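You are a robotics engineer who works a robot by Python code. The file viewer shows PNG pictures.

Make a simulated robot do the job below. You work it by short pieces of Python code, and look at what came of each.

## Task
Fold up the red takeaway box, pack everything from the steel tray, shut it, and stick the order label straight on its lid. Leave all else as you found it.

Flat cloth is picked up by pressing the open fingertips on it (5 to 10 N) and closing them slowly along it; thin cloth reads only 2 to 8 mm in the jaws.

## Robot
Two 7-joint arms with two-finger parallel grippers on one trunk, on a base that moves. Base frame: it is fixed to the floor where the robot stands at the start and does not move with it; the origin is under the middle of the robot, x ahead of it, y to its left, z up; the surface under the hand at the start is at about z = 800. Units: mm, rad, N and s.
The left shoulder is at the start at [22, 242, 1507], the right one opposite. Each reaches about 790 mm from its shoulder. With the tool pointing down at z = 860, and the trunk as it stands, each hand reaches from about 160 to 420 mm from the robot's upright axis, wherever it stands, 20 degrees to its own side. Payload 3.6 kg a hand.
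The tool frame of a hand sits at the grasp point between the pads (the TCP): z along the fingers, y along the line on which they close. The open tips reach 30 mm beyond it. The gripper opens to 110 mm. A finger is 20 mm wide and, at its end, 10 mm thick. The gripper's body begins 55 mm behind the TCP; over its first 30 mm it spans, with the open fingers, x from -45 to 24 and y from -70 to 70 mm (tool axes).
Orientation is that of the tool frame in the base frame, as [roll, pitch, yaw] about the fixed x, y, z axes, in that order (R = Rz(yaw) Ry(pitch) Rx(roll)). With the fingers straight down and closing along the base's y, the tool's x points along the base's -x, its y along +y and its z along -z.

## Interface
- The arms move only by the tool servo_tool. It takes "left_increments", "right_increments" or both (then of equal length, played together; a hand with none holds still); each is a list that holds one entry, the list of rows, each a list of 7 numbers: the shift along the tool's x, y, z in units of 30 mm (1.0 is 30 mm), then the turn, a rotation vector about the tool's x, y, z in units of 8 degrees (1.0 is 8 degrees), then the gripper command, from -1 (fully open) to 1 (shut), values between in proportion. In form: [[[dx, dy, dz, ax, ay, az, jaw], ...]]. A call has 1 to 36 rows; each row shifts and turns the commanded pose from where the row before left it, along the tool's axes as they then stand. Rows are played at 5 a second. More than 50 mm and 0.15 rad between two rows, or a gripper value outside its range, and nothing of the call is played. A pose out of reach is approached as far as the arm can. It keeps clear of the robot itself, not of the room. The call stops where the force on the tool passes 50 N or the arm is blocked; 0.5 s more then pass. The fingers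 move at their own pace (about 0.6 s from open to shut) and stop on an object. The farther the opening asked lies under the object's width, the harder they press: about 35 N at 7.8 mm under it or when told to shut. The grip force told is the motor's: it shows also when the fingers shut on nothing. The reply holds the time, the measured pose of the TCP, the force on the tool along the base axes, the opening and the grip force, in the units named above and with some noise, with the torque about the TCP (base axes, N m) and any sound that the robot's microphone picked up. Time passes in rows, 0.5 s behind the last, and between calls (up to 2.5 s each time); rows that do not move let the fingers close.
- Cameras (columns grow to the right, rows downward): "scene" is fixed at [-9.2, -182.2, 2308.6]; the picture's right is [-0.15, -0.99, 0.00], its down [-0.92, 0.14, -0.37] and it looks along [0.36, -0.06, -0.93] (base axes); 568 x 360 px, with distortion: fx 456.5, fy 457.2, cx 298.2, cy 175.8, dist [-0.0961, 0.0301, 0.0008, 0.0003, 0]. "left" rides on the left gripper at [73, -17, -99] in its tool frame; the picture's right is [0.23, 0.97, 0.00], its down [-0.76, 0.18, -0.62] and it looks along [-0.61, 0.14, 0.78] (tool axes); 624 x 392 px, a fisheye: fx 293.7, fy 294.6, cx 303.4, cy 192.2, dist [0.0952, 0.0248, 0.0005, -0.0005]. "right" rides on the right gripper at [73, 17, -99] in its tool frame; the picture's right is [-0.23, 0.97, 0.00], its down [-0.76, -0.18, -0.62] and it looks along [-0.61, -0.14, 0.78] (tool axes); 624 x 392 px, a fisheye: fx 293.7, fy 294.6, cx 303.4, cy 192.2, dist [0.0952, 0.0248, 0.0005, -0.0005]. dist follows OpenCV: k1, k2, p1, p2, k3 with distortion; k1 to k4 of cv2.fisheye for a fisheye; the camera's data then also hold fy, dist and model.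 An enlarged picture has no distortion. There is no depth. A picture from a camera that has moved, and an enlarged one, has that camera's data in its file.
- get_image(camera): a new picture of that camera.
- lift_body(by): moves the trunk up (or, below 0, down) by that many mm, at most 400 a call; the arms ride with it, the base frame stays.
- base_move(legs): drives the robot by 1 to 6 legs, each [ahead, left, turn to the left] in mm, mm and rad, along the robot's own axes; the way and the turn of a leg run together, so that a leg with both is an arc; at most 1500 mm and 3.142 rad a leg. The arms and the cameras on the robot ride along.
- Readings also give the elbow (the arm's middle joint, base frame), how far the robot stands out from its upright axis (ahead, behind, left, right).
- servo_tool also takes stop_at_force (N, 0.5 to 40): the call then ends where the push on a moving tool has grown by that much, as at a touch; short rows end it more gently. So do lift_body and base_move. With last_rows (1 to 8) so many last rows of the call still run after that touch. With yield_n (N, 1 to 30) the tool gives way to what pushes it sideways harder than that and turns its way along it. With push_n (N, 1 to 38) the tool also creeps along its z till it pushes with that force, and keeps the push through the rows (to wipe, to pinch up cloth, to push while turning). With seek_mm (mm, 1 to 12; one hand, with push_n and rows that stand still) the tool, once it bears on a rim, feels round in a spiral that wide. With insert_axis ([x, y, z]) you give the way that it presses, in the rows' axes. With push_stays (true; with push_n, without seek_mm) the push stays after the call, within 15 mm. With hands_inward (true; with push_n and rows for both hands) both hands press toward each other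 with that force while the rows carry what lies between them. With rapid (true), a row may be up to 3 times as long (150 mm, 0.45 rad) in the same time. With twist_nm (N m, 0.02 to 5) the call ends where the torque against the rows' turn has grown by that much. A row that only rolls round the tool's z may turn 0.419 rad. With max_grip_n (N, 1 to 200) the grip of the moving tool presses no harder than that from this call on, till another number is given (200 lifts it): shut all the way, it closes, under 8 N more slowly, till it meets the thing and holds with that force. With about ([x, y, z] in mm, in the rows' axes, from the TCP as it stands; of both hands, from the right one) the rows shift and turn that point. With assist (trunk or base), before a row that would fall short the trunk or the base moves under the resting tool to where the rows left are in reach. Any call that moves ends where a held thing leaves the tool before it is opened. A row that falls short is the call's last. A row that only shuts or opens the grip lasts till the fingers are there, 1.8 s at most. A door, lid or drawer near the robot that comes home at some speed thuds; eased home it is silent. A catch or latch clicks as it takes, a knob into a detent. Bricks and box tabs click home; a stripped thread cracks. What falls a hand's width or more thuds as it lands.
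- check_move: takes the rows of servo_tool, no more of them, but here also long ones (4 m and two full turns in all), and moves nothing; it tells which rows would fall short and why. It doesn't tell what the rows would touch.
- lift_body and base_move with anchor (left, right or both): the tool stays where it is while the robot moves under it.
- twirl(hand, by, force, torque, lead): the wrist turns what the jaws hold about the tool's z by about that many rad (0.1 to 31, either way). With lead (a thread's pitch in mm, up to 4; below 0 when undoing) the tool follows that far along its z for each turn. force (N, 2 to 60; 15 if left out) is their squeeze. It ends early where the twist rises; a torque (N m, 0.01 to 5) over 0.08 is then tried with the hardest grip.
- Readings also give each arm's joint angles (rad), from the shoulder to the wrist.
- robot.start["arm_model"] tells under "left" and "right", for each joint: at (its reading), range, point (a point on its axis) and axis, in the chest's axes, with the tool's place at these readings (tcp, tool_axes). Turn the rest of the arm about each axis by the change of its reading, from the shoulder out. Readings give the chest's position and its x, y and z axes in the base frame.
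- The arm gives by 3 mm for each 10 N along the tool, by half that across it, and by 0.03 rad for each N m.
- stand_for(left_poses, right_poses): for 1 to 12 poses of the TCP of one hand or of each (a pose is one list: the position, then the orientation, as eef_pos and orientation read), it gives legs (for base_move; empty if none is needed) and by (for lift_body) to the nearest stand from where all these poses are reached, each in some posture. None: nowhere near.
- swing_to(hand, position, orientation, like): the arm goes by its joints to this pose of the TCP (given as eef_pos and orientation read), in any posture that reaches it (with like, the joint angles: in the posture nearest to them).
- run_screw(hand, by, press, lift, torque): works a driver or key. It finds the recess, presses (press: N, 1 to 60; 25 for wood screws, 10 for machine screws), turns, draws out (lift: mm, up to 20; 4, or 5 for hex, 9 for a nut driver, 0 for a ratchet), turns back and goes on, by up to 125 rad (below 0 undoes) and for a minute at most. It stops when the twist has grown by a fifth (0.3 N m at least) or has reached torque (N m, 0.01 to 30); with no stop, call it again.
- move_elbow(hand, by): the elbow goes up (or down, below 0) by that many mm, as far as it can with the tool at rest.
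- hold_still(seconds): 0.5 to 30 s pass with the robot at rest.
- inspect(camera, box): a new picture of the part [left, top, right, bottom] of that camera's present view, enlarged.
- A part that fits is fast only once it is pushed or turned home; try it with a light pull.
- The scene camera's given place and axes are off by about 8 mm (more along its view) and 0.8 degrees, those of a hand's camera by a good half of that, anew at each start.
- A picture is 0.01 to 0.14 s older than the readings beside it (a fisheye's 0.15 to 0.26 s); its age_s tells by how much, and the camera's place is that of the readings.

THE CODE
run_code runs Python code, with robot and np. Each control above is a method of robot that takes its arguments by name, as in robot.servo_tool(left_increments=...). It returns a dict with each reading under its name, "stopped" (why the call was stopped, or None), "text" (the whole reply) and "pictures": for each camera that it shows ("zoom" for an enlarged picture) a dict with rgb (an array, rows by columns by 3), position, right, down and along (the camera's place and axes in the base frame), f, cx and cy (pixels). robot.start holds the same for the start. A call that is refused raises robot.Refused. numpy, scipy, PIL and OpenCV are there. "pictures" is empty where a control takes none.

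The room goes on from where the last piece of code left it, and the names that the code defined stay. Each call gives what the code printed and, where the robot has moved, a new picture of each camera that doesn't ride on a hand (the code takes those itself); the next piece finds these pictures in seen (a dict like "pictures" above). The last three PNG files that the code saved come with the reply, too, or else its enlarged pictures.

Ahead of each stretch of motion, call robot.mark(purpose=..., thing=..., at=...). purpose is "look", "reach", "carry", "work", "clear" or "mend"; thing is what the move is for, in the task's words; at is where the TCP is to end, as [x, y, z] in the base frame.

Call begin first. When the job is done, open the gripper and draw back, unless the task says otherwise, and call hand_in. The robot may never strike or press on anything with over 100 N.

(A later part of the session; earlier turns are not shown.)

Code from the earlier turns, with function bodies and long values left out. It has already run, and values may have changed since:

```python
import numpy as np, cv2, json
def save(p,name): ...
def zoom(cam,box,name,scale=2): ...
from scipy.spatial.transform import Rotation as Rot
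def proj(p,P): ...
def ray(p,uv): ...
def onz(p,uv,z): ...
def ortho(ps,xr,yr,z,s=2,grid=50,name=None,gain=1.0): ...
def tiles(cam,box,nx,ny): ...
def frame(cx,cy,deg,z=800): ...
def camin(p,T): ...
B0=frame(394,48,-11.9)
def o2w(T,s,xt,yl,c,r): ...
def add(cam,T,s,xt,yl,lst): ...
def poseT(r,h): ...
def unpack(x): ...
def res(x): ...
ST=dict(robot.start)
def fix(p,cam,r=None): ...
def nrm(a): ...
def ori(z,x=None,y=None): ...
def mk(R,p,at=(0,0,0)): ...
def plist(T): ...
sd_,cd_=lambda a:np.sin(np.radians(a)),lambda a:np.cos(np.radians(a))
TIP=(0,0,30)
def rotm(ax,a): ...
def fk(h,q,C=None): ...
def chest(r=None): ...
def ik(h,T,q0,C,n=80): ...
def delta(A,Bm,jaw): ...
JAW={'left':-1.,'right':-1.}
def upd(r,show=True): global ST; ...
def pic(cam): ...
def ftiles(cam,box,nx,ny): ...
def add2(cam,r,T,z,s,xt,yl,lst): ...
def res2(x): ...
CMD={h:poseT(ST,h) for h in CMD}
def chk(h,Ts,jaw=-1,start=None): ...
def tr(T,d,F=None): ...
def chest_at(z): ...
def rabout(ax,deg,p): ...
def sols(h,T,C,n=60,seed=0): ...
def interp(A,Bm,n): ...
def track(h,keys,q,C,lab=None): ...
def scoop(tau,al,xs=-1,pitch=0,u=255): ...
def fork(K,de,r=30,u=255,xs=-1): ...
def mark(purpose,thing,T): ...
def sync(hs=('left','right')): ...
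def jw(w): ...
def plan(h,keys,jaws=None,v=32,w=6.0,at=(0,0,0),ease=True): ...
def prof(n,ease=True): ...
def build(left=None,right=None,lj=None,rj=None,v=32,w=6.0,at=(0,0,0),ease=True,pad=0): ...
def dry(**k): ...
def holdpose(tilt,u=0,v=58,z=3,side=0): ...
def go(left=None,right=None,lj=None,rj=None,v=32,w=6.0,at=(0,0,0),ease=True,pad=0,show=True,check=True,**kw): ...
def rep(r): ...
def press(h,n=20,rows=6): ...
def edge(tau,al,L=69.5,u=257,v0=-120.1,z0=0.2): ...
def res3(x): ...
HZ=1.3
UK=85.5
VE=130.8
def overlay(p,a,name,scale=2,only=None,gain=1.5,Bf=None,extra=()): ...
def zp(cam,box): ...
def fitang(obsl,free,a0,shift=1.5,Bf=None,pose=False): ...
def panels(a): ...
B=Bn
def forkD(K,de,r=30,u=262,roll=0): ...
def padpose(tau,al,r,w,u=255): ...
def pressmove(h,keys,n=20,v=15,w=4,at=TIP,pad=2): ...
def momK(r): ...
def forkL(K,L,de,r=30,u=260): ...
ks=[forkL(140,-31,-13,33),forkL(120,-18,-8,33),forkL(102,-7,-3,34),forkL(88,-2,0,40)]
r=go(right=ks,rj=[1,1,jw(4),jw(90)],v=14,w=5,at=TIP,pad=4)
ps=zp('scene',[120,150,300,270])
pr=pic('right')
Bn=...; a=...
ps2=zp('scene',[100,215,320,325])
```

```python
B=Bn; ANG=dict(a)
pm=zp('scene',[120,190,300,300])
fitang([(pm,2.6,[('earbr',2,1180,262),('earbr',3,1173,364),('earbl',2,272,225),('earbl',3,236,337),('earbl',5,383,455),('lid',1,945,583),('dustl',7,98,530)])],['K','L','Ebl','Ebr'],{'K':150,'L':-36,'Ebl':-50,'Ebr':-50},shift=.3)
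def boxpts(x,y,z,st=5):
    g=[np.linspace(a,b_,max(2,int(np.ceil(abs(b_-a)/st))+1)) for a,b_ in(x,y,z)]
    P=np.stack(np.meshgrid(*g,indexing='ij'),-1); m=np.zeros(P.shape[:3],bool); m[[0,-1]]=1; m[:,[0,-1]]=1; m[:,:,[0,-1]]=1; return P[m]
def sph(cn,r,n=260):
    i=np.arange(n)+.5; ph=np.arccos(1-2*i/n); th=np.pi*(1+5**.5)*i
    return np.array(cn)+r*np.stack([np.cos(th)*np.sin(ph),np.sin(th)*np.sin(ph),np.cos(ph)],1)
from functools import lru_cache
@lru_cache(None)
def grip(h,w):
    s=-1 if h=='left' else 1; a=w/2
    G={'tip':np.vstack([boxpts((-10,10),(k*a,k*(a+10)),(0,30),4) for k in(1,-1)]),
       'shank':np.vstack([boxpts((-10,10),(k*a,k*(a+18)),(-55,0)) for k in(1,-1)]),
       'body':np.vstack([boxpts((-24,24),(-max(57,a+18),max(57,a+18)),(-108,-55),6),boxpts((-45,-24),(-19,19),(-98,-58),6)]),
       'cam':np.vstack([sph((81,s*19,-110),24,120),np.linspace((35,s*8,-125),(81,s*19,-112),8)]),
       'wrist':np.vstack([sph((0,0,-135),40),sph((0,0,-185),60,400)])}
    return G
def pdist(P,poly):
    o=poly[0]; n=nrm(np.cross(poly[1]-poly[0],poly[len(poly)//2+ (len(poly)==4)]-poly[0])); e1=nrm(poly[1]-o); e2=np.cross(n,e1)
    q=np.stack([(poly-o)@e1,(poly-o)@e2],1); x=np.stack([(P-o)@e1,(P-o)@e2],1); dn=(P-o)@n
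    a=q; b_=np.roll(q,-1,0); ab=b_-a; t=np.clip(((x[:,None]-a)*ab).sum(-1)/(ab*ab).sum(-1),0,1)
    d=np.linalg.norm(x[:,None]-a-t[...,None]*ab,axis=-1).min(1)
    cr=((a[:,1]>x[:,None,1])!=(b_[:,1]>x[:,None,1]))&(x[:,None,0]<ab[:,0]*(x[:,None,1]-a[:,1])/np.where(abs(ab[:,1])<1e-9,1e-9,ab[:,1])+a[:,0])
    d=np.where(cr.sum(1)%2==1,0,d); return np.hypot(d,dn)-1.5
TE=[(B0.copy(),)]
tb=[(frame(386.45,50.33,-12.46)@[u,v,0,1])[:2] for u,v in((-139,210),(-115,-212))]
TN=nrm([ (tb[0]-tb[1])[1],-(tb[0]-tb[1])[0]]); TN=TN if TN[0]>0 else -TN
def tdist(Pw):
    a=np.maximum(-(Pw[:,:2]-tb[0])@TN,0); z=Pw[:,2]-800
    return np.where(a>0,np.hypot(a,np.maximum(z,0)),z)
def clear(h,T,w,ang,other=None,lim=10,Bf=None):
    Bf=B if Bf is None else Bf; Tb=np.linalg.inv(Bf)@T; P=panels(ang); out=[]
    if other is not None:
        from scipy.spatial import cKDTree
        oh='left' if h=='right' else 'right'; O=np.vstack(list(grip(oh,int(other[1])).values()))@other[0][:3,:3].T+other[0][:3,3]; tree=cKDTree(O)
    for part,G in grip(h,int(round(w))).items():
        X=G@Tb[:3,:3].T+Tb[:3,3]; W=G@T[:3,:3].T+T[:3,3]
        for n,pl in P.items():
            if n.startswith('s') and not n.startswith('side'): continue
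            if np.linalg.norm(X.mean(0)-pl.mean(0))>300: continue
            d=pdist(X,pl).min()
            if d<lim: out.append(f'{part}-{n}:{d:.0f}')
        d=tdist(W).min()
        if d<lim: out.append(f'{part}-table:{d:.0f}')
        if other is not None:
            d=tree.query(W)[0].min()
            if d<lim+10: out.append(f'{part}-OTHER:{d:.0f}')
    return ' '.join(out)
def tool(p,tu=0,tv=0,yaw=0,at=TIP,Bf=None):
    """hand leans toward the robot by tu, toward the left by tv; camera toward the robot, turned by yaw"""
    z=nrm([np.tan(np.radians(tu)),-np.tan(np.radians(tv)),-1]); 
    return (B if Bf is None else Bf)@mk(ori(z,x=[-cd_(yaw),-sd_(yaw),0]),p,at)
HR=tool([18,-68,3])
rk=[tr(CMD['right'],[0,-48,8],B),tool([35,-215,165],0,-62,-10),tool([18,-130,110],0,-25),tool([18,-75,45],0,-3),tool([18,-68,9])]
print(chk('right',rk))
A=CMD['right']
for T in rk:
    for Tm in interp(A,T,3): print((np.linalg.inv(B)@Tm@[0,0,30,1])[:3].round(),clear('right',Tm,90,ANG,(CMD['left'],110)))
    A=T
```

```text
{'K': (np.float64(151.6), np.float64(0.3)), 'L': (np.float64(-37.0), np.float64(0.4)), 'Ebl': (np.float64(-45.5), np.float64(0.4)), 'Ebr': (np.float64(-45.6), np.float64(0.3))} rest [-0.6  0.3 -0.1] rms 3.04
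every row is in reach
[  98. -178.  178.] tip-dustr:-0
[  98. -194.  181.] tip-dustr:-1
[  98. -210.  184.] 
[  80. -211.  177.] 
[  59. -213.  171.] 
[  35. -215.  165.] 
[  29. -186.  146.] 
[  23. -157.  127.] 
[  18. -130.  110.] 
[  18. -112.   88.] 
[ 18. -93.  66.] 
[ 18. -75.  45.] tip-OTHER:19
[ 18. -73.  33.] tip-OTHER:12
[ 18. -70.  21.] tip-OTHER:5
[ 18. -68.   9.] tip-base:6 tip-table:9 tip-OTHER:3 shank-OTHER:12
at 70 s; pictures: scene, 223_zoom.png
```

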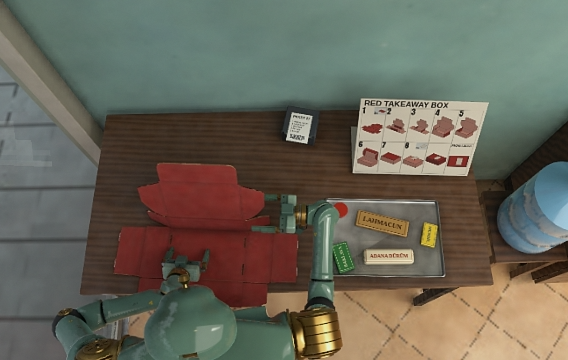

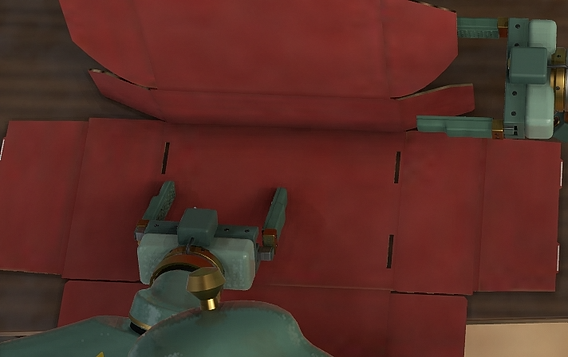

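```python
def pushF(F,tu,v=95,tv=10,yaw=0,off=0):
    d=np.array([-cd_(F),0,sd_(F)]); n=np.array([-sd_(F),0,-cd_(F)]); H=np.array([-UK,v,HZ])
    if F<=90-tu: return tool(H+83.8*d+1.5*n+[-off,0,0],tu,tv,yaw,at=(-10,0,8))
    return tool(H+61.8*d+1.5*n,tu,tv,yaw,at=(-10,0,30))
def show(h,keys,ws,angs,other=None,n=2,lim=8,start=None,w0=None):
    A=CMD[h] if start is None else start; w0=55*(1-JAW[h]) if w0 is None else w0; a0=angs[0]
    for T,w,a1 in zip(keys,ws,angs):
        for i,Tm in enumerate(interp(A,T,n)):
            t=(i+1)/n; am={k:a0.get(k,0)*(1-t)+a1.get(k,0)*t for k in {*a0,*a1}}
            print((np.linalg.inv(B)@Tm@[0,0,30,1])[:3].round(),clear(h,Tm,w0*(1-t)+w*t,am,other,lim))
        A=T; w0=w; a0=a1
for tu in (25,15,8):
  for v_,tv in((95,10),(110,25)):
    P0=pushF(0,tu,v_,tv,off=4)
    lk=[tool([-15,62,35],42,2),tool([-120,85,45],30,tv*.7),P0@mk(np.eye(3),[0,0,-48]),P0]
    sw=[pushF(F,min(25,tu+F*.15),v_,tv*(1-F/200)) for F in(0,20,40,60,75,90,110,130,149)]
    print(tu,v_,tv,chk('left',lk+sw))
```

```text
25 95 10 left hand would fall short: row 3 (row 3: joint 4 at its end (1 is at the shoulder); short by 19.0 mm and 0.017 rad; another posture of the arm reaches the last pose; with assist the robot looks for a place from which the rows are in reach)
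25 110 25 every row is in reach
15 95 10 every row is in reach
15 110 25 every row is in reach
8 95 10 every row is in reach
8 110 25 every row is in reach
at 70 s; pictures: scene
```

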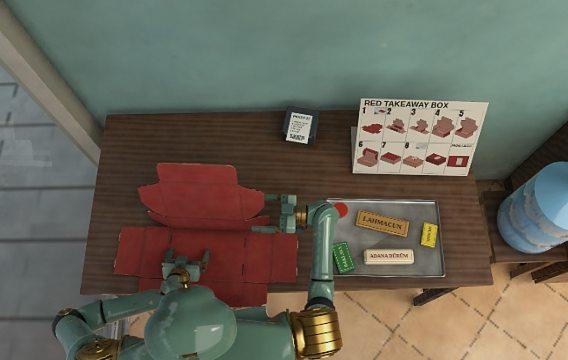

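```python
def pushF(F,tu=25,v=100,tv=20,yaw=0,off=0,dep=26):
    d=np.array([-cd_(F),0,sd_(F)]); n=np.array([-sd_(F),0,-cd_(F)]); H=np.array([-UK,v,HZ])
    if F<=90-tu: return tool(H+83.8*d+1.5*n+[-off,0,0],tu,tv,yaw,at=(-10,0,30-dep))
    return tool(H+(83.8-dep*cd_(tv))*d+1.5*n+[0,-dep*sd_(tv),0],tu,tv,yaw,at=(-10,0,30))
P0=pushF(0,off=5)
lk=[tool([-8,58,32],45,1),tool([-110,90,45],32,14),P0@mk(np.eye(3),[0,0,-50]),P0]
sw=[pushF(F,25,100,20*(1-F/200),off=-2.5) for F in(0,20,40,60,75,90,110,130,149)]
print(chk('left',lk+sw))
rk=[tr(CMD['right'],[0,-48,8],B),tool([35,-215,165],0,-62,-10),tool([18,-130,110],0,-25),tool([18,-75,45],0,-3),tool([18,-68,9])]
out=build(left=lk,right=rk,lj=[jw(100),jw(40),1,1],rj=[jw(90),jw(85),jw(80),jw(80),jw(80)],at=TIP,v=28)
for (TL,jl),(TR,jr) in list(zip(out['left'][1],out['right'][1]))[::2]:
    print((np.linalg.inv(B)@TL@[0,0,30,1])[:3].round(),clear('left',TL,55*(1-jl),ANG,(TR,55*(1-jr))),'|',(np.linalg.inv(B)@TR@[0,0,30,1])[:3].round(),clear('right',TR,55*(1-jr),ANG))
Fs=(0,20,40,60,75,90,110,130,149)
show('left',sw,[0]*9,[{**ANG,'F':F,'Efl':-max(0,F-135)*3} for F in Fs],(HR,80),n=1,start=P0,w0=0)
```

```text
every row is in reach
[ 8. 55. 12.] tip-base:2 tip-table:5 | [  99. -174.  177.] tip-dustr:0 shank-dustr:6
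[-1. 57. 27.]  | [  97. -211.  184.] 
[-15.  60.  34.]  | [  87. -213.  183.] 
[-31.  65.  38.]  | [  76. -214.  182.] 
[-49.  71.  41.]  | [  66. -216.  181.] 
[-68.  77.  43.]  | [  56. -217.  178.] 
[-88.  84.  44.]  | [  48. -218.  176.] 
[-106.   89.   45.]  | [  41. -218.  172.] 
[-126.   94.   44.]  | [  37. -217.  169.] 
[-149.   98.   40.]  | [  35. -214.  164.] 
[-171.  102.   33.]  | [  31. -195.  153.] 
[-187.  105.   25.]  | [  24. -163.  133.] 
[-193.  106.   16.]  | [  18. -130.  110.] 
[-190.  103.    3.]  | [ 17. -97.  80.] 
[-181.   95.  -15.] tip-front:5 | [ 18. -73.  39.] 
[-173.   90.  -26.] tip-front:2 shank-front:5 | [ 18. -68.   9.] tip-base:6 tip-table:9
[-166.   90.  -26.] tip-front:-1 shank-front:-1
[-161.   91.    2.] tip-front:-1 shank-front:-1
[-147.   92.   27.] tip-front:-1 shank-front:-1
[-125.   93.   46.] tip-front:-1 shank-front:-1
[-111.   93.   53.] tip-front:-1 shank-front:6
[-96.  94.  55.] tip-front:0
[-76.  95.  52.] tip-front:-1
[-58.  96.  43.] tip-front:-1
[-46.  97.  28.] tip-front:-1
at 70 s; pictures: scene
```

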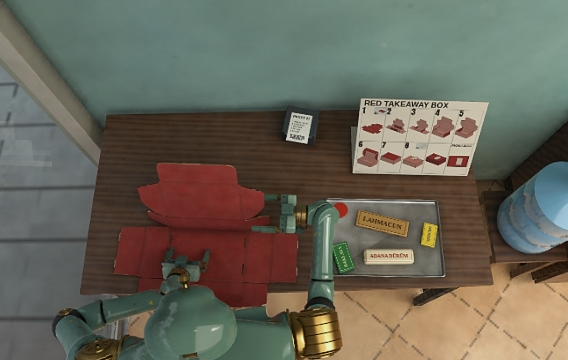

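```python
def resync(h,tol=1.5):
    M=poseT(ST,h)
    if np.linalg.norm(M[:3,3]-CMD[h][:3,3])>tol: CMD[h][:3,3]=M[:3,3]
    if Rot.from_matrix(M[:3,:3]@CMD[h][:3,:3].T).magnitude()>.007: CMD[h][:3,:3]=M[:3,:3]
sync(['left']); robot.mark(purpose='reach',thing='red takeaway box',at=[float(x) for x in HR[:3,3]])
r=go(left=lk[:3],right=rk[:4],lj=[jw(100),jw(30),1],rj=[jw(90),jw(85),jw(80),jw(80)],at=TIP,v=28,max_grip_n=35)
resync('left'); resync('right')
r=go(left=[P0],right=[tool([18,-68,5])],at=TIP,v=14)
mark('work','red takeaway box',HR)
r=press('right',22,rows=7)
ps=zp('scene',[110,160,310,325]); overlay(ps,ANG,'z2.png',2.4)
overlay(pic('left'),ANG,'z1.png',2)
```

```text
t 77.7 stopped: None
  left tip [-195.5  106.1    9.9] err [-2.  -0.3 -6.5] [0.2 1.1 0.5] F [-0.1  0.2  0.1] M [ 0.   -0.01 -0.02] w 0.1 27.5 elb [  94.  537. 1134.]
  right tip [ 16.2 -73.5  44.3] err [-1.9  1.4 -0.7] [ 0.1 -0.2 -0.1] F [0.5 0.2 1.3] M [ 0.03  0.05 -0.02] w 80.4 0.1 elb [ 259. -290. 1004.]
t 79.1 stopped: None
  left tip [-171.1   90.7  -25.8] err [1.9 0.3 0.5] [-0.2  0.1  0.1] F [ 0.5  0.7 -0.5] M [0.01 0.01 0.03] w 0.1 27.2 elb [ 111.  513. 1092.]
  right tip [ 18.5 -69.6   5.3] err [ 0.5 -1.6  0.3] [ 0.1 -0.1 -0.1] F [-0.2  0.1  0.2] M [ 0.01  0.01 -0.02] w 80.4 0.0 elb [ 253. -272.  995.]
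t 80.6 stopped: None
  left tip [-172.3   90.3  -25.8] err [ 0.7 -0.1  0.5] [-0.2  0.   0.1] F [0.  0.8 0.5] M [-0.01  0.01 -0.02] w 0.1 27.7 elb [ 111.  513. 1092.]
  right tip [ 19.4 -68.4   2.9] err [0. 0. 0.] [0. 0. 0.] F [-2.9 -4.7 22.4] M [-0.19  0.12 -0.04] w 80.5 0.0 elb [ 250. -271.  995.]
  * left_mean force : [-0.19, -0.01, -0.14]
  * right_mean force : [-2.82, -3.61, 18.35]
  * right_still pressing with : 22
at 81 s; pictures: scene, z2.png, z1.png
```

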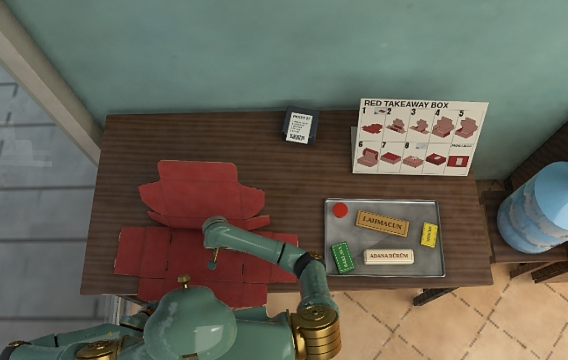

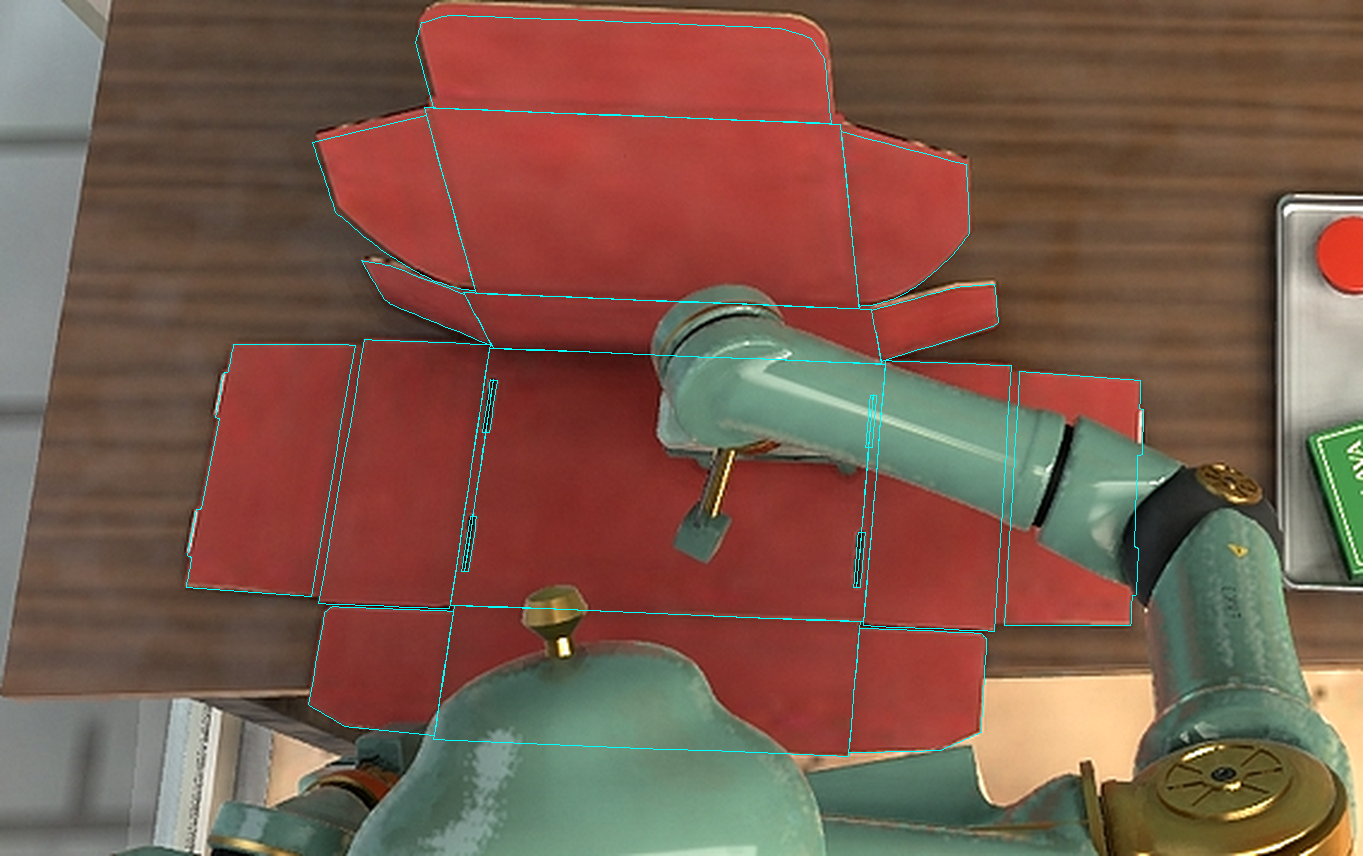

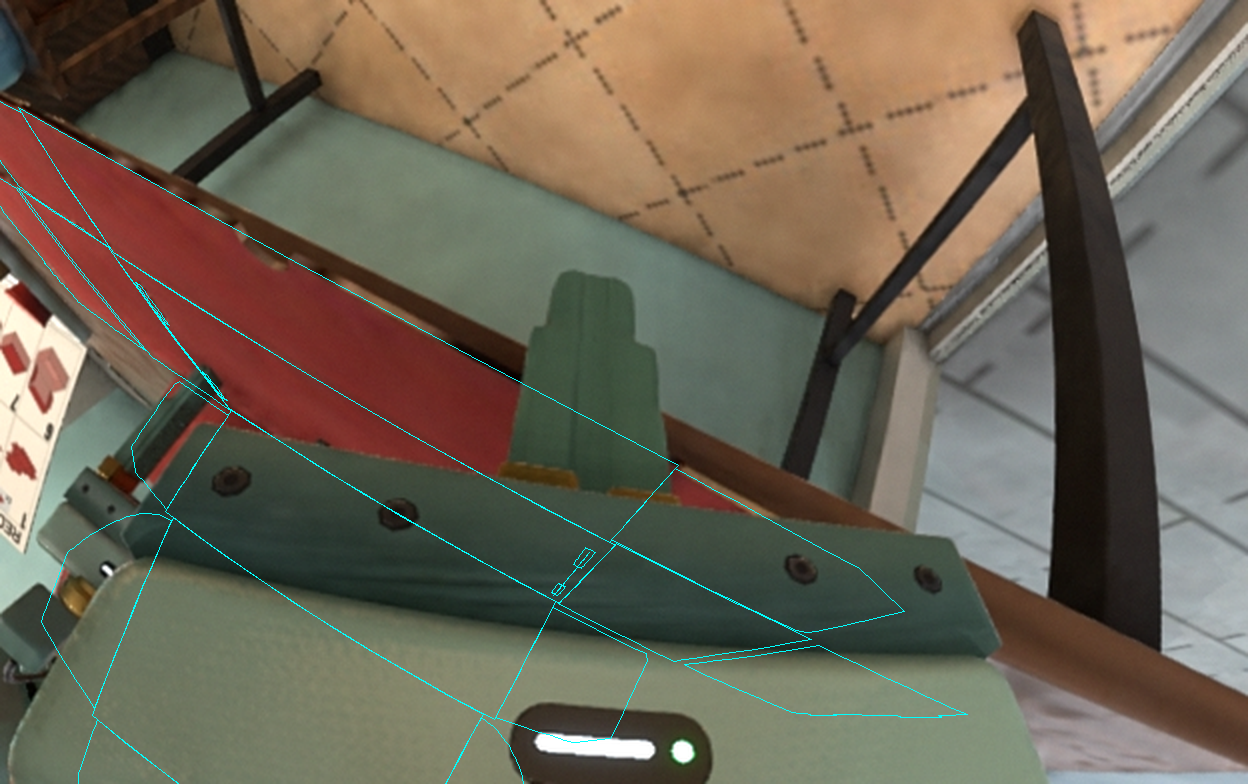

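```python
mark('work','red takeaway box',sw[-1])
r=go(left=sw[:5],at=TIP,v=13,pad=1)
overlay(pic('left'),{**ANG,'F':75},'z1.png',1.6)
Fl=np.linalg.inv(B)[:3,:3]@r['left_ft_force']
if np.linalg.norm(Fl)>1.5:
    r=go(left=sw[5:],at=TIP,v=11,pad=3)
    pl=pic('left'); overlay(pl,{**ANG,'F':147},'z3.png',2)
    ps=zp('scene',[110,200,310,325]); overlay(ps,{**ANG,'F':147},'z2.png',2.4)
```

```text
t 83.2 stopped: None
  left tip [-113.1   92.6   53.8] err [-1.7 -0.6  0.6] [-0.3  0.4 -0.3] F [-4.  -0.6 -2.3] M [ 0.01  0.15 -0.03] w 0.1 27.5 elb [ 160.  508. 1102.]
  right tip [ 21.3 -68.4   2.3] err [ 1.7  0.1 -0.6] [-0.1 -0.3 -0.3] F [ 1.8 -1.6 22. ] M [-0.32  0.05 -0.25] w 80.4 0.0 elb [ 251. -271.  990.]
  * right_still pressing with : 22
t 85.6 stopped: None
  left tip [-47.9  94.7  34.2] err [-2.2 -2.3  6. ] [-0.3 -0.1 -0.3] F [-4.5 -2.5  8.8] M [-0.06 -0.1   0.02] w 0.1 27.7 elb [ 202.  472. 1075.]
  right tip [ 21.4 -68.4   2.3] err [ 1.7  0.1 -0.6] [-0.1 -0.5 -0.3] F [ 4.2  0.6 22.4] M [-0.26  0.01 -0.22] w 80.4 0.3 elb [ 255. -266.  993.]
  * left_mean force : [-5.83, -1.95, 9.72]
  * right_mean force : [3.78, -0.89, 22.38]
  * right_still pressing with : 22
at 86 s; pictures: scene, z1.png, z3.png, z2.png
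```

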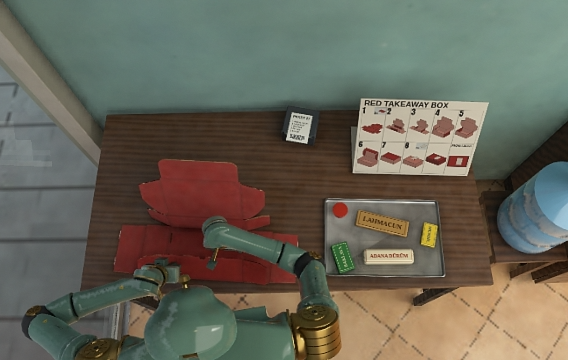

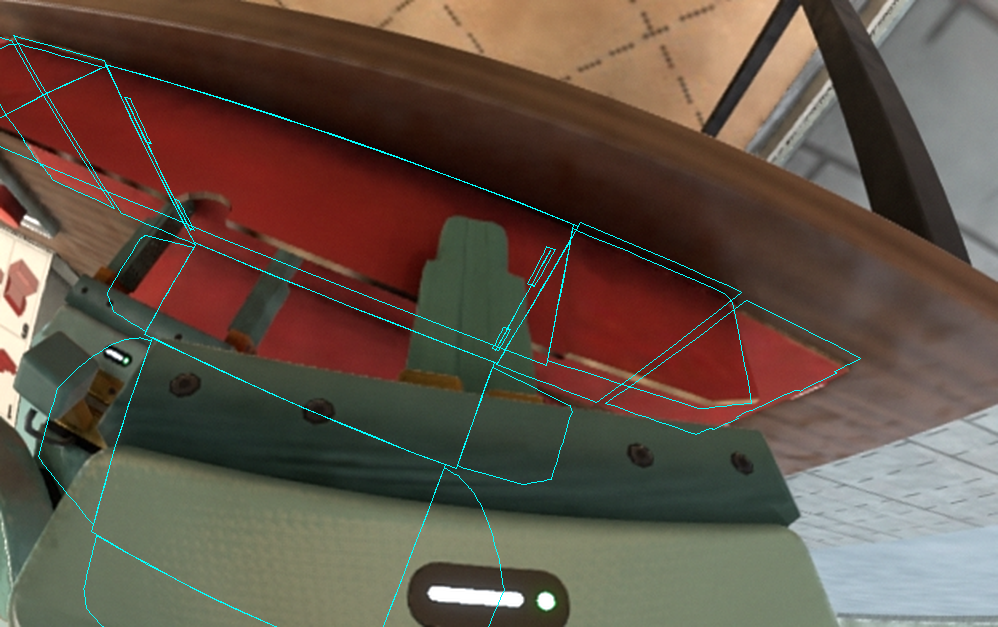

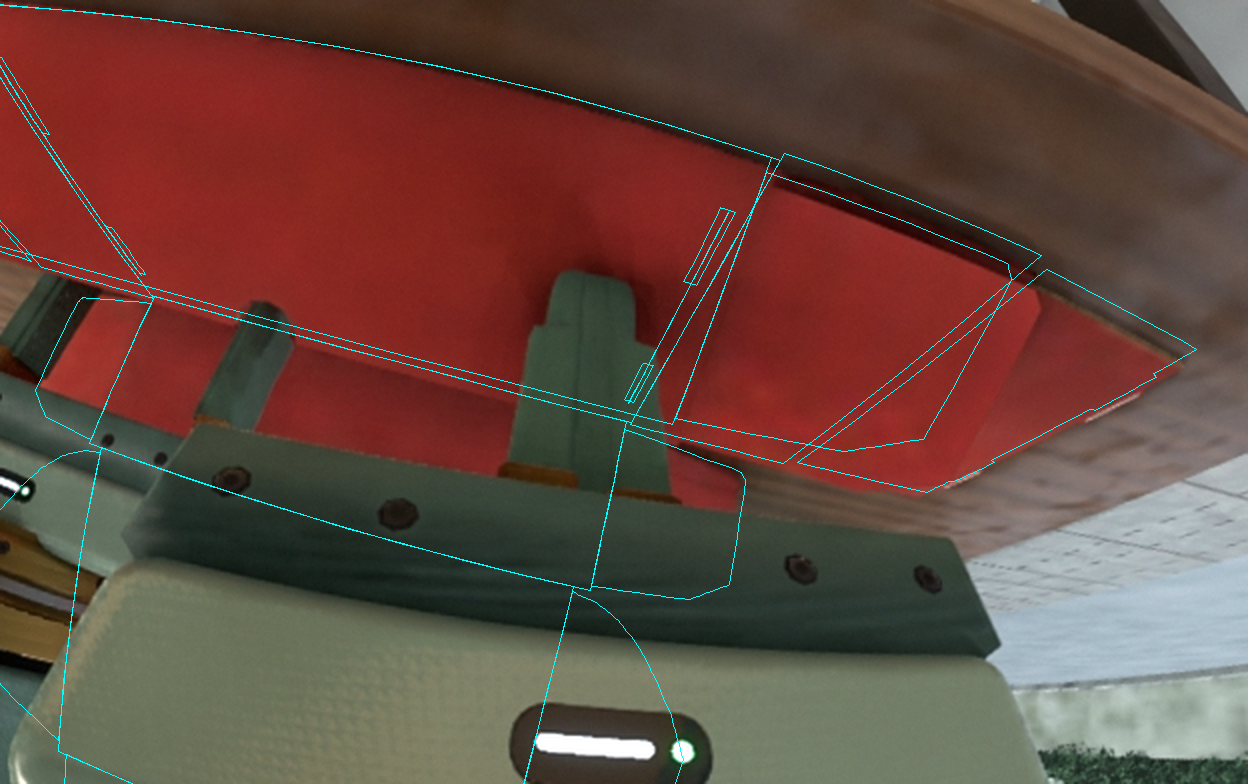

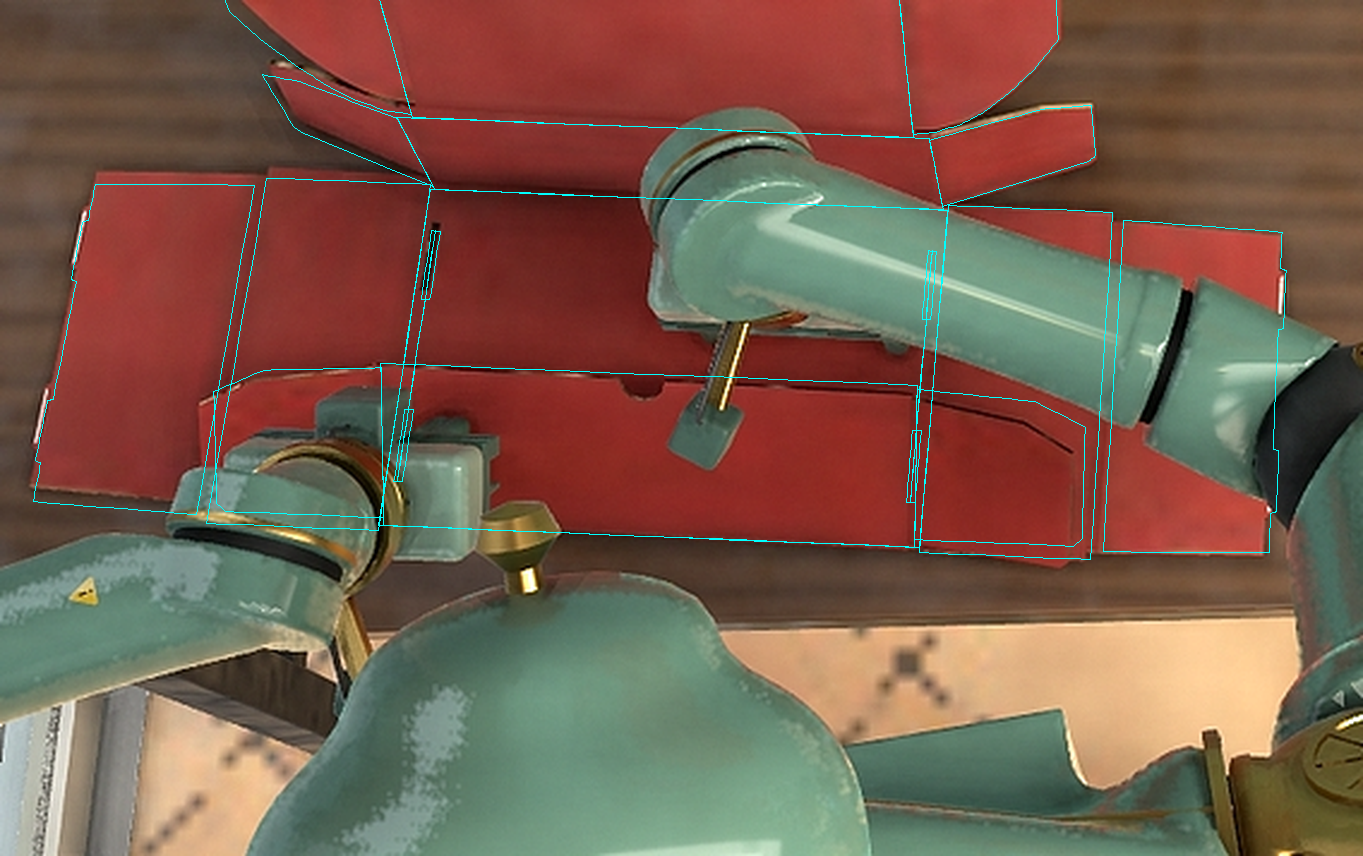

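```python
T=tr(CMD['left'],[3,0,-6.5],B); mark('work','red takeaway box',T)
r=go(left=[T],v=3,ease=False,pad=2)
ps=zp('scene',[110,200,310,325]); overlay(ps,{**ANG,'F':147},'z2.png',2.4)
r=robot.hold_still(seconds=4); upd(r)
bk=[pushF(F,25,102,20*(1-F/200)) for F in(130,110,90)]+[tr(pushF(70,22,104,14),[3,0,0],B)]
mark('clear','red takeaway box',bk[-1])
r=go(left=bk,at=TIP,v=18,pad=3)
ps=zp('scene',[110,200,310,325]); overlay(ps,{**ANG,'F':85},'z3.png',2.4)
pl=pic('left'); overlay(pl,{**ANG,'F':85},'z1.png',2)
```

```text
t 86.9 stopped: None
  left tip [-45.1  94.4  29.6] err [-2.7 -2.7  7.8] [-0.3 -0.5 -0.3] F [-3.9 -2.8 15.7] M [-0.04 -0.23 -0.03] w 0.1 27.0 elb [ 199.  469. 1076.]
  right tip [ 21.4 -68.3   2.3] err [ 1.7  0.2 -0.6] [-0.1 -0.5 -0.3] F [ 3.7  0.9 22.3] M [-0.28  0.   -0.2 ] w 80.4 0.1 elb [ 255. -266.  993.]
  * left_mean force : [-5.27, -1.1, 17.13]
  * right_mean force : [4.16, -0.38, 21.7]
  * right_still pressing with : 22
t 91.6 stopped: None
  left tip [-43.3  94.6  28.9] err [-0.9 -2.5  7.1] [-0.2 -0.5 -0.3] F [-1.9 -2.2 14.1] M [ 0.   -0.25 -0.08] w 0.1 27.5 elb [ 200.  468. 1072.]
  right tip [ 21.4 -68.3   2.3] err [ 1.7  0.2 -0.6] [-0.1 -0.5 -0.3] F [ 3.6  1.  21.8] M [-0.24  0.01 -0.23] w 80.4 0.5 elb [ 255. -266.  993.]
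  * left_mean force : [-3.03, -2.0, 13.54]
  * right_mean force : [3.47, -0.72, 22.04]
  * right_still pressing with : 22
t 93.6 stopped: None
  left tip [-113.7   96.5   53.8] err [-0.3 -0.2  1.5] [-0.1  0.2 -0.2] F [ 0.1 -0.1  0.5] M [-0.06 -0.01  0.  ] w 0.1 27.3 elb [ 157.  510. 1109.]
  right tip [ 21.3 -68.3   2.3] err [ 1.7  0.2 -0.6] [-0.1 -0.3 -0.3] F [ 2.  -0.4 23.7] M [-0.25  0.05 -0.26] w 80.4 0.5 elb [ 255. -266.  993.]
  * left_mean force : [-0.06, 0.02, -0.2]
  * right_mean force : [1.37, -2.3, 23.07]
  * right_still pressing with : 22
at 94 s; pictures: scene, z2.png, z3.png, z1.png
```

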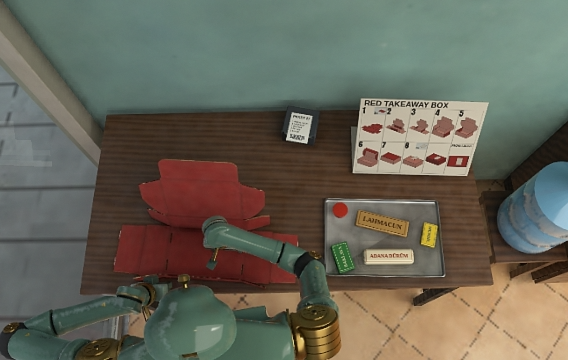

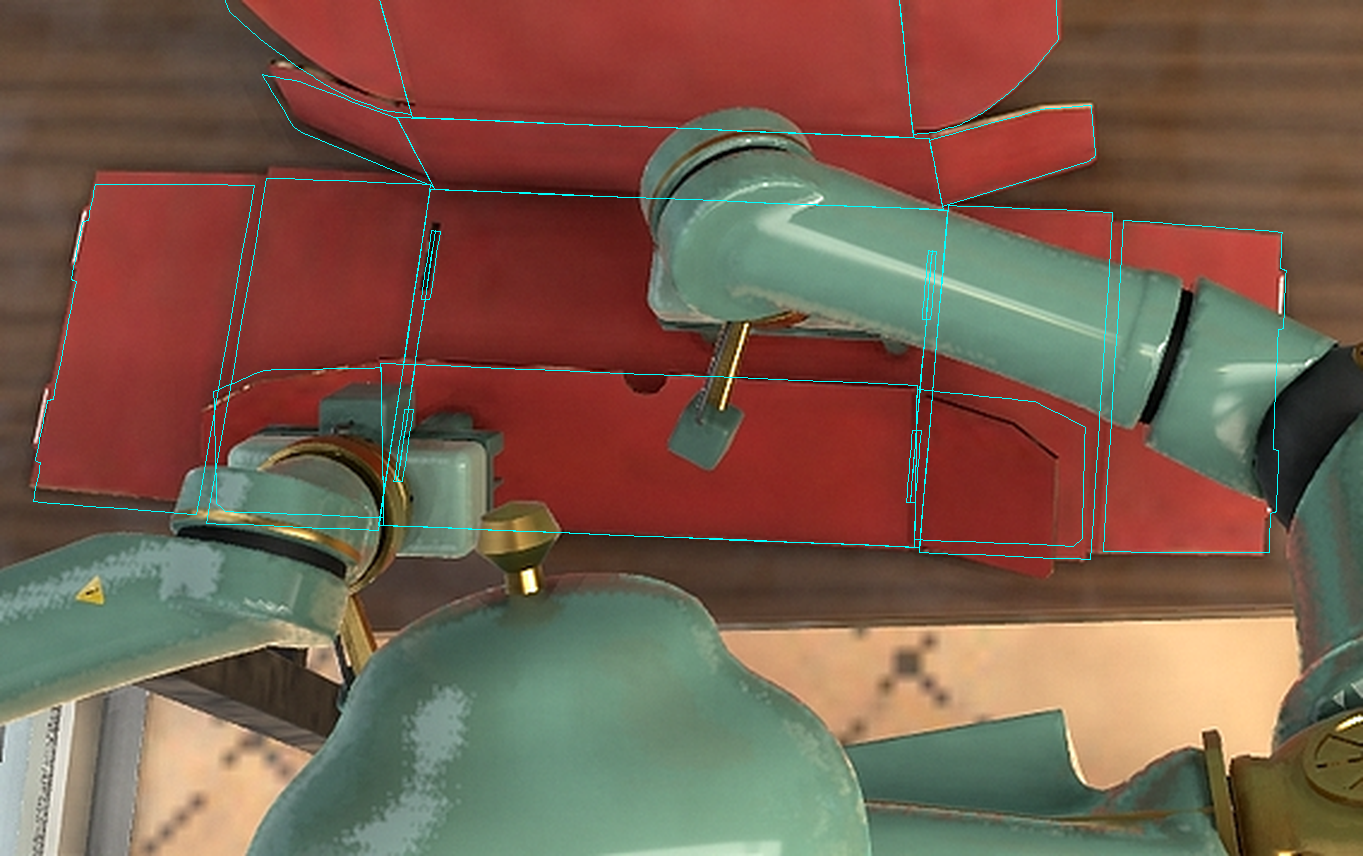

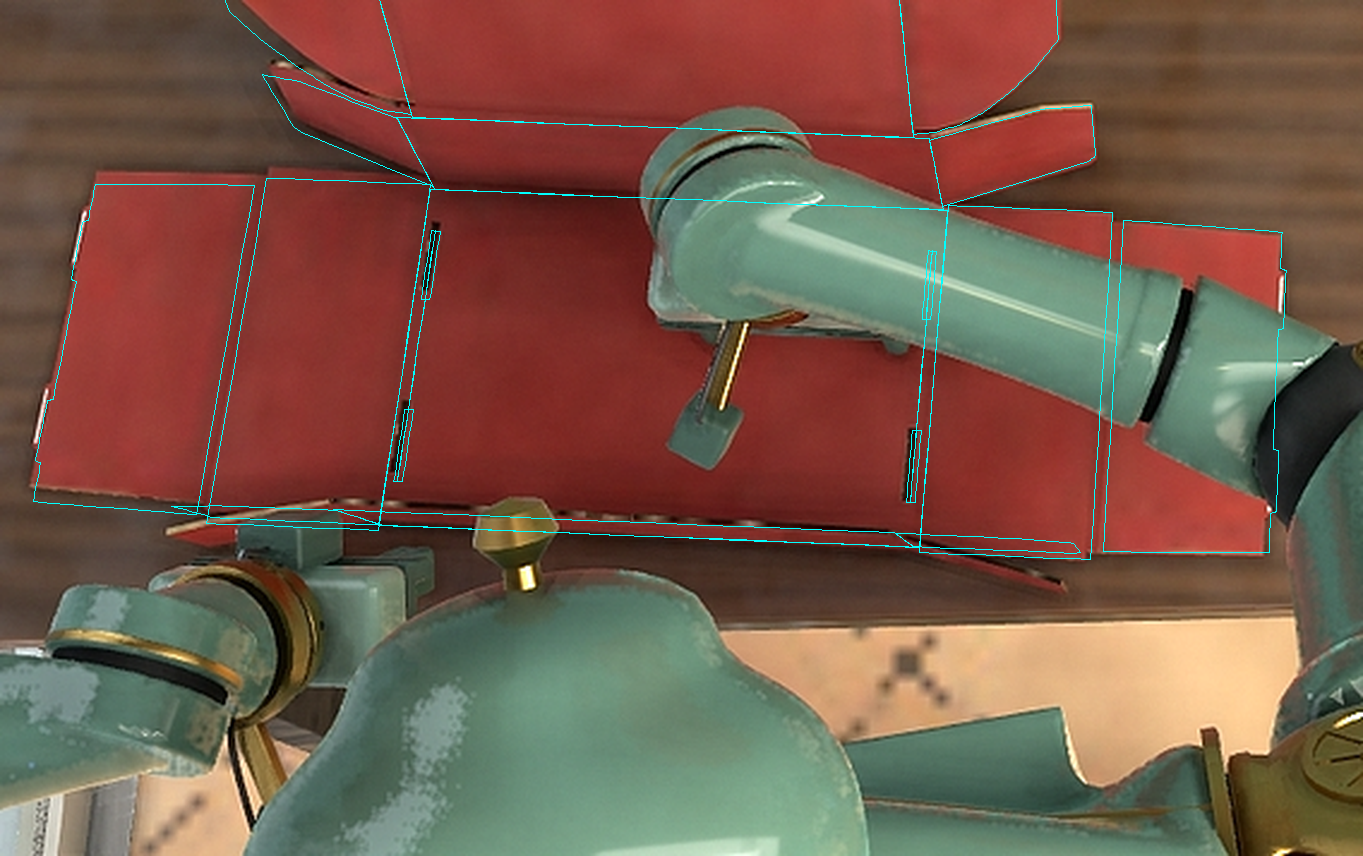

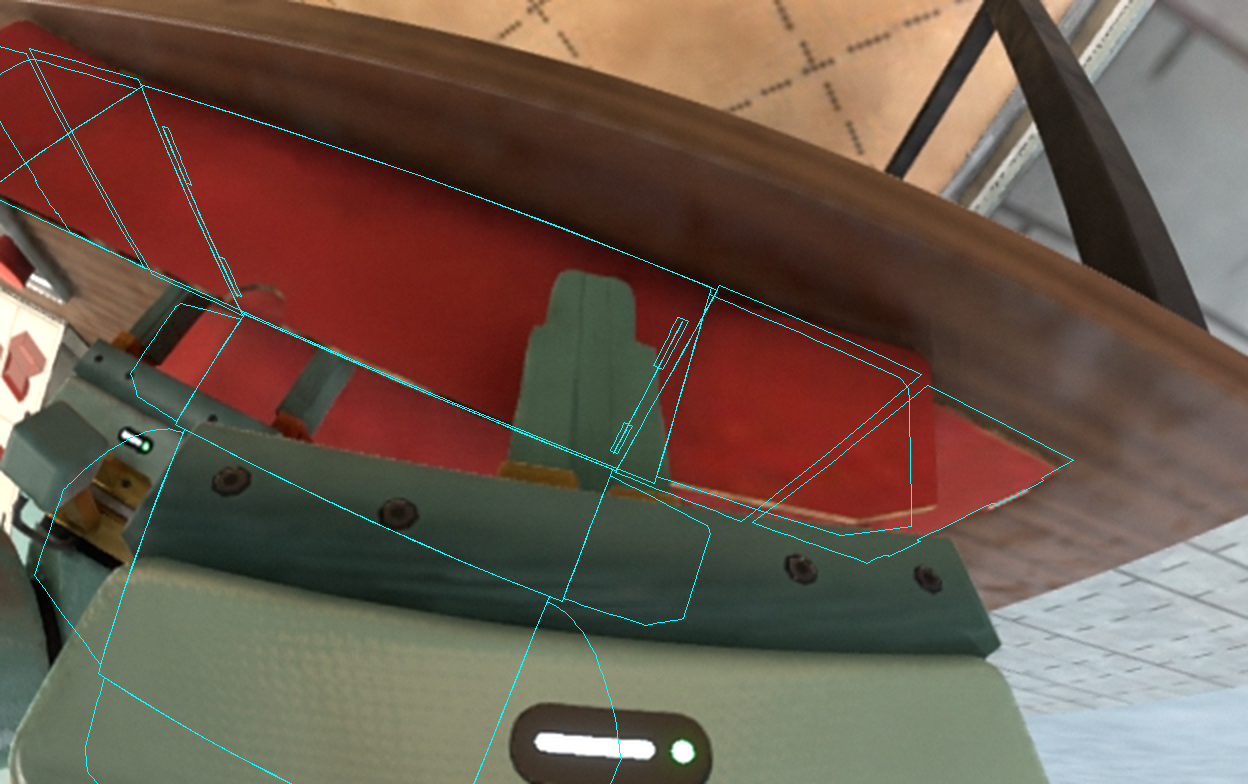

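```python
ANG,B=fitang([(ps,2.4,[('scl',0,436,224),('scl',2,406,401),('scr',2,912,430),('scr',3,907,501),('innerl',2,97,173),('innerl',11,30,486),('innerr',2,1283,232),('earbl',3,270,65),('earbr',3,1092,104),('earfl',3,167,531),('earfr',3,1063,581),('front',2,331,500),('dustl',0,413,103),('dustr',0,915,133)])],['K','F','Ebl','Ebr','Efl','Efr'],{**ANG,'F':85},pose=True,shift=.3)
def earpose(sg,s,E,tu,tv,r=60,z=15,gap=0,lean=None,yaw=0):
    """sg=-1 front,+1 back; s=+1 left,-1 right. Finger set against the ear's outer face."""
    lean=(90-(ANG['K'] if sg>0 else ANG['F'])) if lean is None else lean
    W=rabout([0,sg,0],lean,[sg*UK,0,HZ])
    e=W[:3,:3]@np.array([-sg*sd_(E),s*cd_(E),0]); n=W[:3,:3]@np.array([sg*cd_(E),s*sd_(E),0]); H=(W@[sg*UK,s*VE,z,1])[:3]
    T=np.linalg.inv(B)@tool(H+r*e,tu,s*tv,yaw); T[2,3]+=z-(T@[0,0,30,1])[2]
    G=grip('left',0); X=np.vstack([G['tip'],G['shank']])@T[:3,:3].T+T[:3,3]
    up=W[:3,2]; m=((X-H)@up<80-z)&((X-H)@e<82)
    d=((X[m]-H)@n).min(); nh=nrm([n[0],n[1],0]); T[:3,3]+=nh*(1.5+gap-d)/(nh@n)
    return B@T
def frontear(s,Em=150):
    sch=[(-12,14,14,4),(10,12,14,0),(35,10,14,0),(60,7,14,0),(85,3,14,0),(110,-2,11,0),(132,-5,8,0),(Em,-7,5,0)]
    return [earpose(-1,s,E,tu,tv,gap=g,z=16,lean=(0 if E<100 else None)) for E,tu,tv,g in sch],[q[0] for q in sch]
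def backear(s,Em=150):
    sch=[(-21,0,42,4),(5,0,40,0),(30,0,34,0),(58,0,24,0),(85,0,16,0),(110,3,11,0),(132,6,8,0),(Em,8,5,0)]
    return [earpose(1,s,E,tu,tv,gap=g,z=16,r=58,lean=(3 if 0<E<100 else None)) for E,tu,tv,g in sch],[q[0] for q in sch]
fk_,fE=frontear(1); bk_,bE=backear(1)
pre_f=[tool([-122,140,38],20,15)]
back_f=[fk_[-2],fk_[-3],earpose(-1,1,80,3,14,z=18,gap=2)]
to_b=[tool([20,205,30],0,30),tool([85,245,24],0,42),tr(bk_[0],[4,28,4],B)]
other=(poseT(ST,'right'),80)
print(chk('left',pre_f+fk_+back_f+to_b+bk_))
show('left',pre_f+fk_,[0]*9,[ANG]+[{**ANG,'Efl':E} for E in fE],other,n=1)
show('left',back_f+to_b+bk_,[0]*14,[{**ANG,'Efl':E} for E in (132,110,86,86,86,86)]+[{**ANG,'Efl':86,'Ebl':E} for E in bE],other,n=2,start=fk_[-1])
```

```text
{'K': (np.float64(80.4), np.float64(0.3)), 'F': (np.float64(85.2), np.float64(0.3)), 'Ebl': (np.float64(-21.1), np.float64(0.4)), 'Ebr': (np.float64(-22.2), np.float64(0.4)), 'Efl': (np.float64(-11.9), np.float64(0.4)), 'Efr': (np.float64(-12.0), np.float64(0.4))} rest [-0.  -0.  -0.   2.3  1.  -0.8] rms 1.33
left hand would fall short: row 15, 16 (row 15: the arm is stretched; short by 28.0 mm and 0.0 rad; another posture of the arm reaches the last pose; with assist the robot looks for a place from which the rows are in reach)
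[-122.  140.   38.] 
[-115.  186.   16.] tip-earfl:3 shank-earfl:4
[-88. 192.  16.] tip-earfl:-1 shank-earfl:2
[-63. 188.  16.] tip-earfl:-1 shank-earfl:0
[-41. 173.  16.] tip-earfl:-1 shank-earfl:-1
[-27. 148.  16.] tip-earfl:0 shank-earfl:-0
[-25. 124.  16.] tip-earfl:1 shank-earfl:-0
[-32. 102.  16.] tip-earfl:-0 shank-earfl:1
[-44.  86.  16.] tip-earfl:-0 shank-earfl:3
[-38.  94.  16.] tip-earfl:-1 shank-earfl:-1
[-32. 102.  16.] tip-earfl:-0 shank-earfl:1
[-29. 113.  16.] tip-earfl:-0 shank-earfl:-0
[-25. 124.  16.] tip-earfl:1 shank-earfl:-0
[-28. 140.  17.] tip-earfl:5 shank-earfl:4
[-31. 156.  18.] 
[ -5. 181.  24.] 
[ 20. 205.  30.] 
[ 52. 225.  27.] 
[ 85. 245.  24.] 
[115. 222.  22.] tip-earbl:6
[146. 200.  20.] 
[144. 186.  18.] shank-earbl:7
[142. 172.  16.] shank-earbl:5
[118. 181.  16.] tip-earbl:4 shank-earbl:-1
[ 94. 190.  16.] tip-earbl:-1 tip-sidel:7 shank-earbl:-1
[ 82. 189.  16.] tip-earbl:-1 tip-sidel:7 shank-earbl:-1
[ 70. 188.  16.] tip-earbl:-1 tip-sidel:8 shank-earbl:-1
[ 57. 181.  16.] tip-earbl:-1 shank-earbl:-0
[ 45. 174.  16.] tip-earbl:-1 shank-earbl:1
[ 37. 161.  16.] tip-earbl:-1 shank-earbl:-0
[ 30. 148.  16.] tip-earbl:-0 shank-earbl:0
[ 29. 136.  16.] tip-earbl:0 shank-earbl:0
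[ 29. 125.  16.] tip-earbl:0 shank-earbl:0
[ 32. 114.  16.] tip-earbl:-1 shank-earbl:1
[ 35. 104.  16.] tip-earbl:-0 shank-earbl:3
[40. 96. 16.] tip-earbl:-0 shank-earbl:3
[46. 88. 16.] tip-earbl:0 shank-earbl:5
at 94 s; pictures: scene
```

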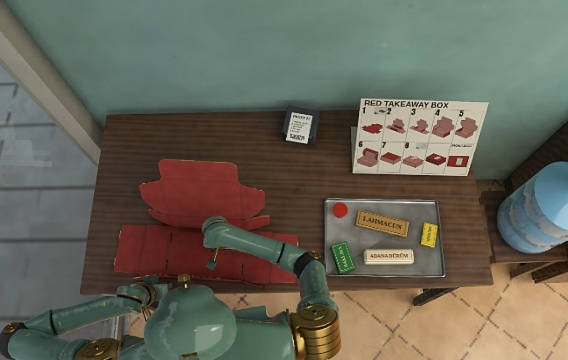

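```python
mark('work','red takeaway box',fk_[-1])
r=go(left=pre_f+fk_,at=TIP,v=16,pad=3)
ps=zp('scene',[110,200,310,325]); overlay(ps,{**ANG,'Efl':150},'z2.png',2.4)
pl0=pic('left'); overlay(pl0,{**ANG,'Efl':150},'z3.png',2)
r=robot.hold_still(seconds=3); upd(r,False); print(np.linalg.inv(B)[:3,:3]@r['left_mean force'])
mark('clear','red takeaway box',tool([-25,190,26],0,22))
r=go(left=back_f+[tool([-25,190,26],0,22)],at=TIP,v=18,pad=2)
pl=pic('left'); overlay(pl,{**ANG,'Efl':88},'z1.png',2)
```

```text
t 98.3 stopped: None
  left tip [-44.1  87.4  16.9] err [-0.2  1.   0.9] [-0.1  0.2  0. ] F [-0.7  0.9  0.4] M [ 0.   -0.02 -0.01] w 0.1 27.1 elb [ 289.  415. 1114.]
  right tip [ 19.9 -69.    2.3] err [ 1.7  0.2 -0.6] [-0.1 -0.4 -0.2] F [ 1.5 -1.8 22.5] M [-0.22  0.05 -0.2 ] w 80.4 0.3 elb [ 250. -267.  992.]
  * left_mean force : [0.19, 0.91, -0.09]
  * right_mean force : [0.96, -2.71, 23.13]
  * right_still pressing with : 22
[0.57 0.12 0.53]
t 103.6 stopped: None
  left tip [-24.1 190.2  27.7] err [0.8 0.2 1.7] [-0.1 -0.2  0. ] F [-0.1  0.2 -0.1] M [-0.04  0.02 -0.01] w 0.1 27.3 elb [ 214.  492. 1131.]
  right tip [ 19.9 -69.    2.3] err [ 1.7  0.2 -0.6] [-0.1 -0.4 -0.2] F [ 1.8 -1.7 23.9] M [-0.26  0.01 -0.2 ] w 80.5 0.5 elb [ 249. -270.  990.]
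  * left_mean force : [-0.02, -0.21, -0.06]
  * right_mean force : [0.91, -2.15, 23.18]
  * right_still pressing with : 22
at 104 s; pictures: scene, z2.png, z3.png, z1.png
```

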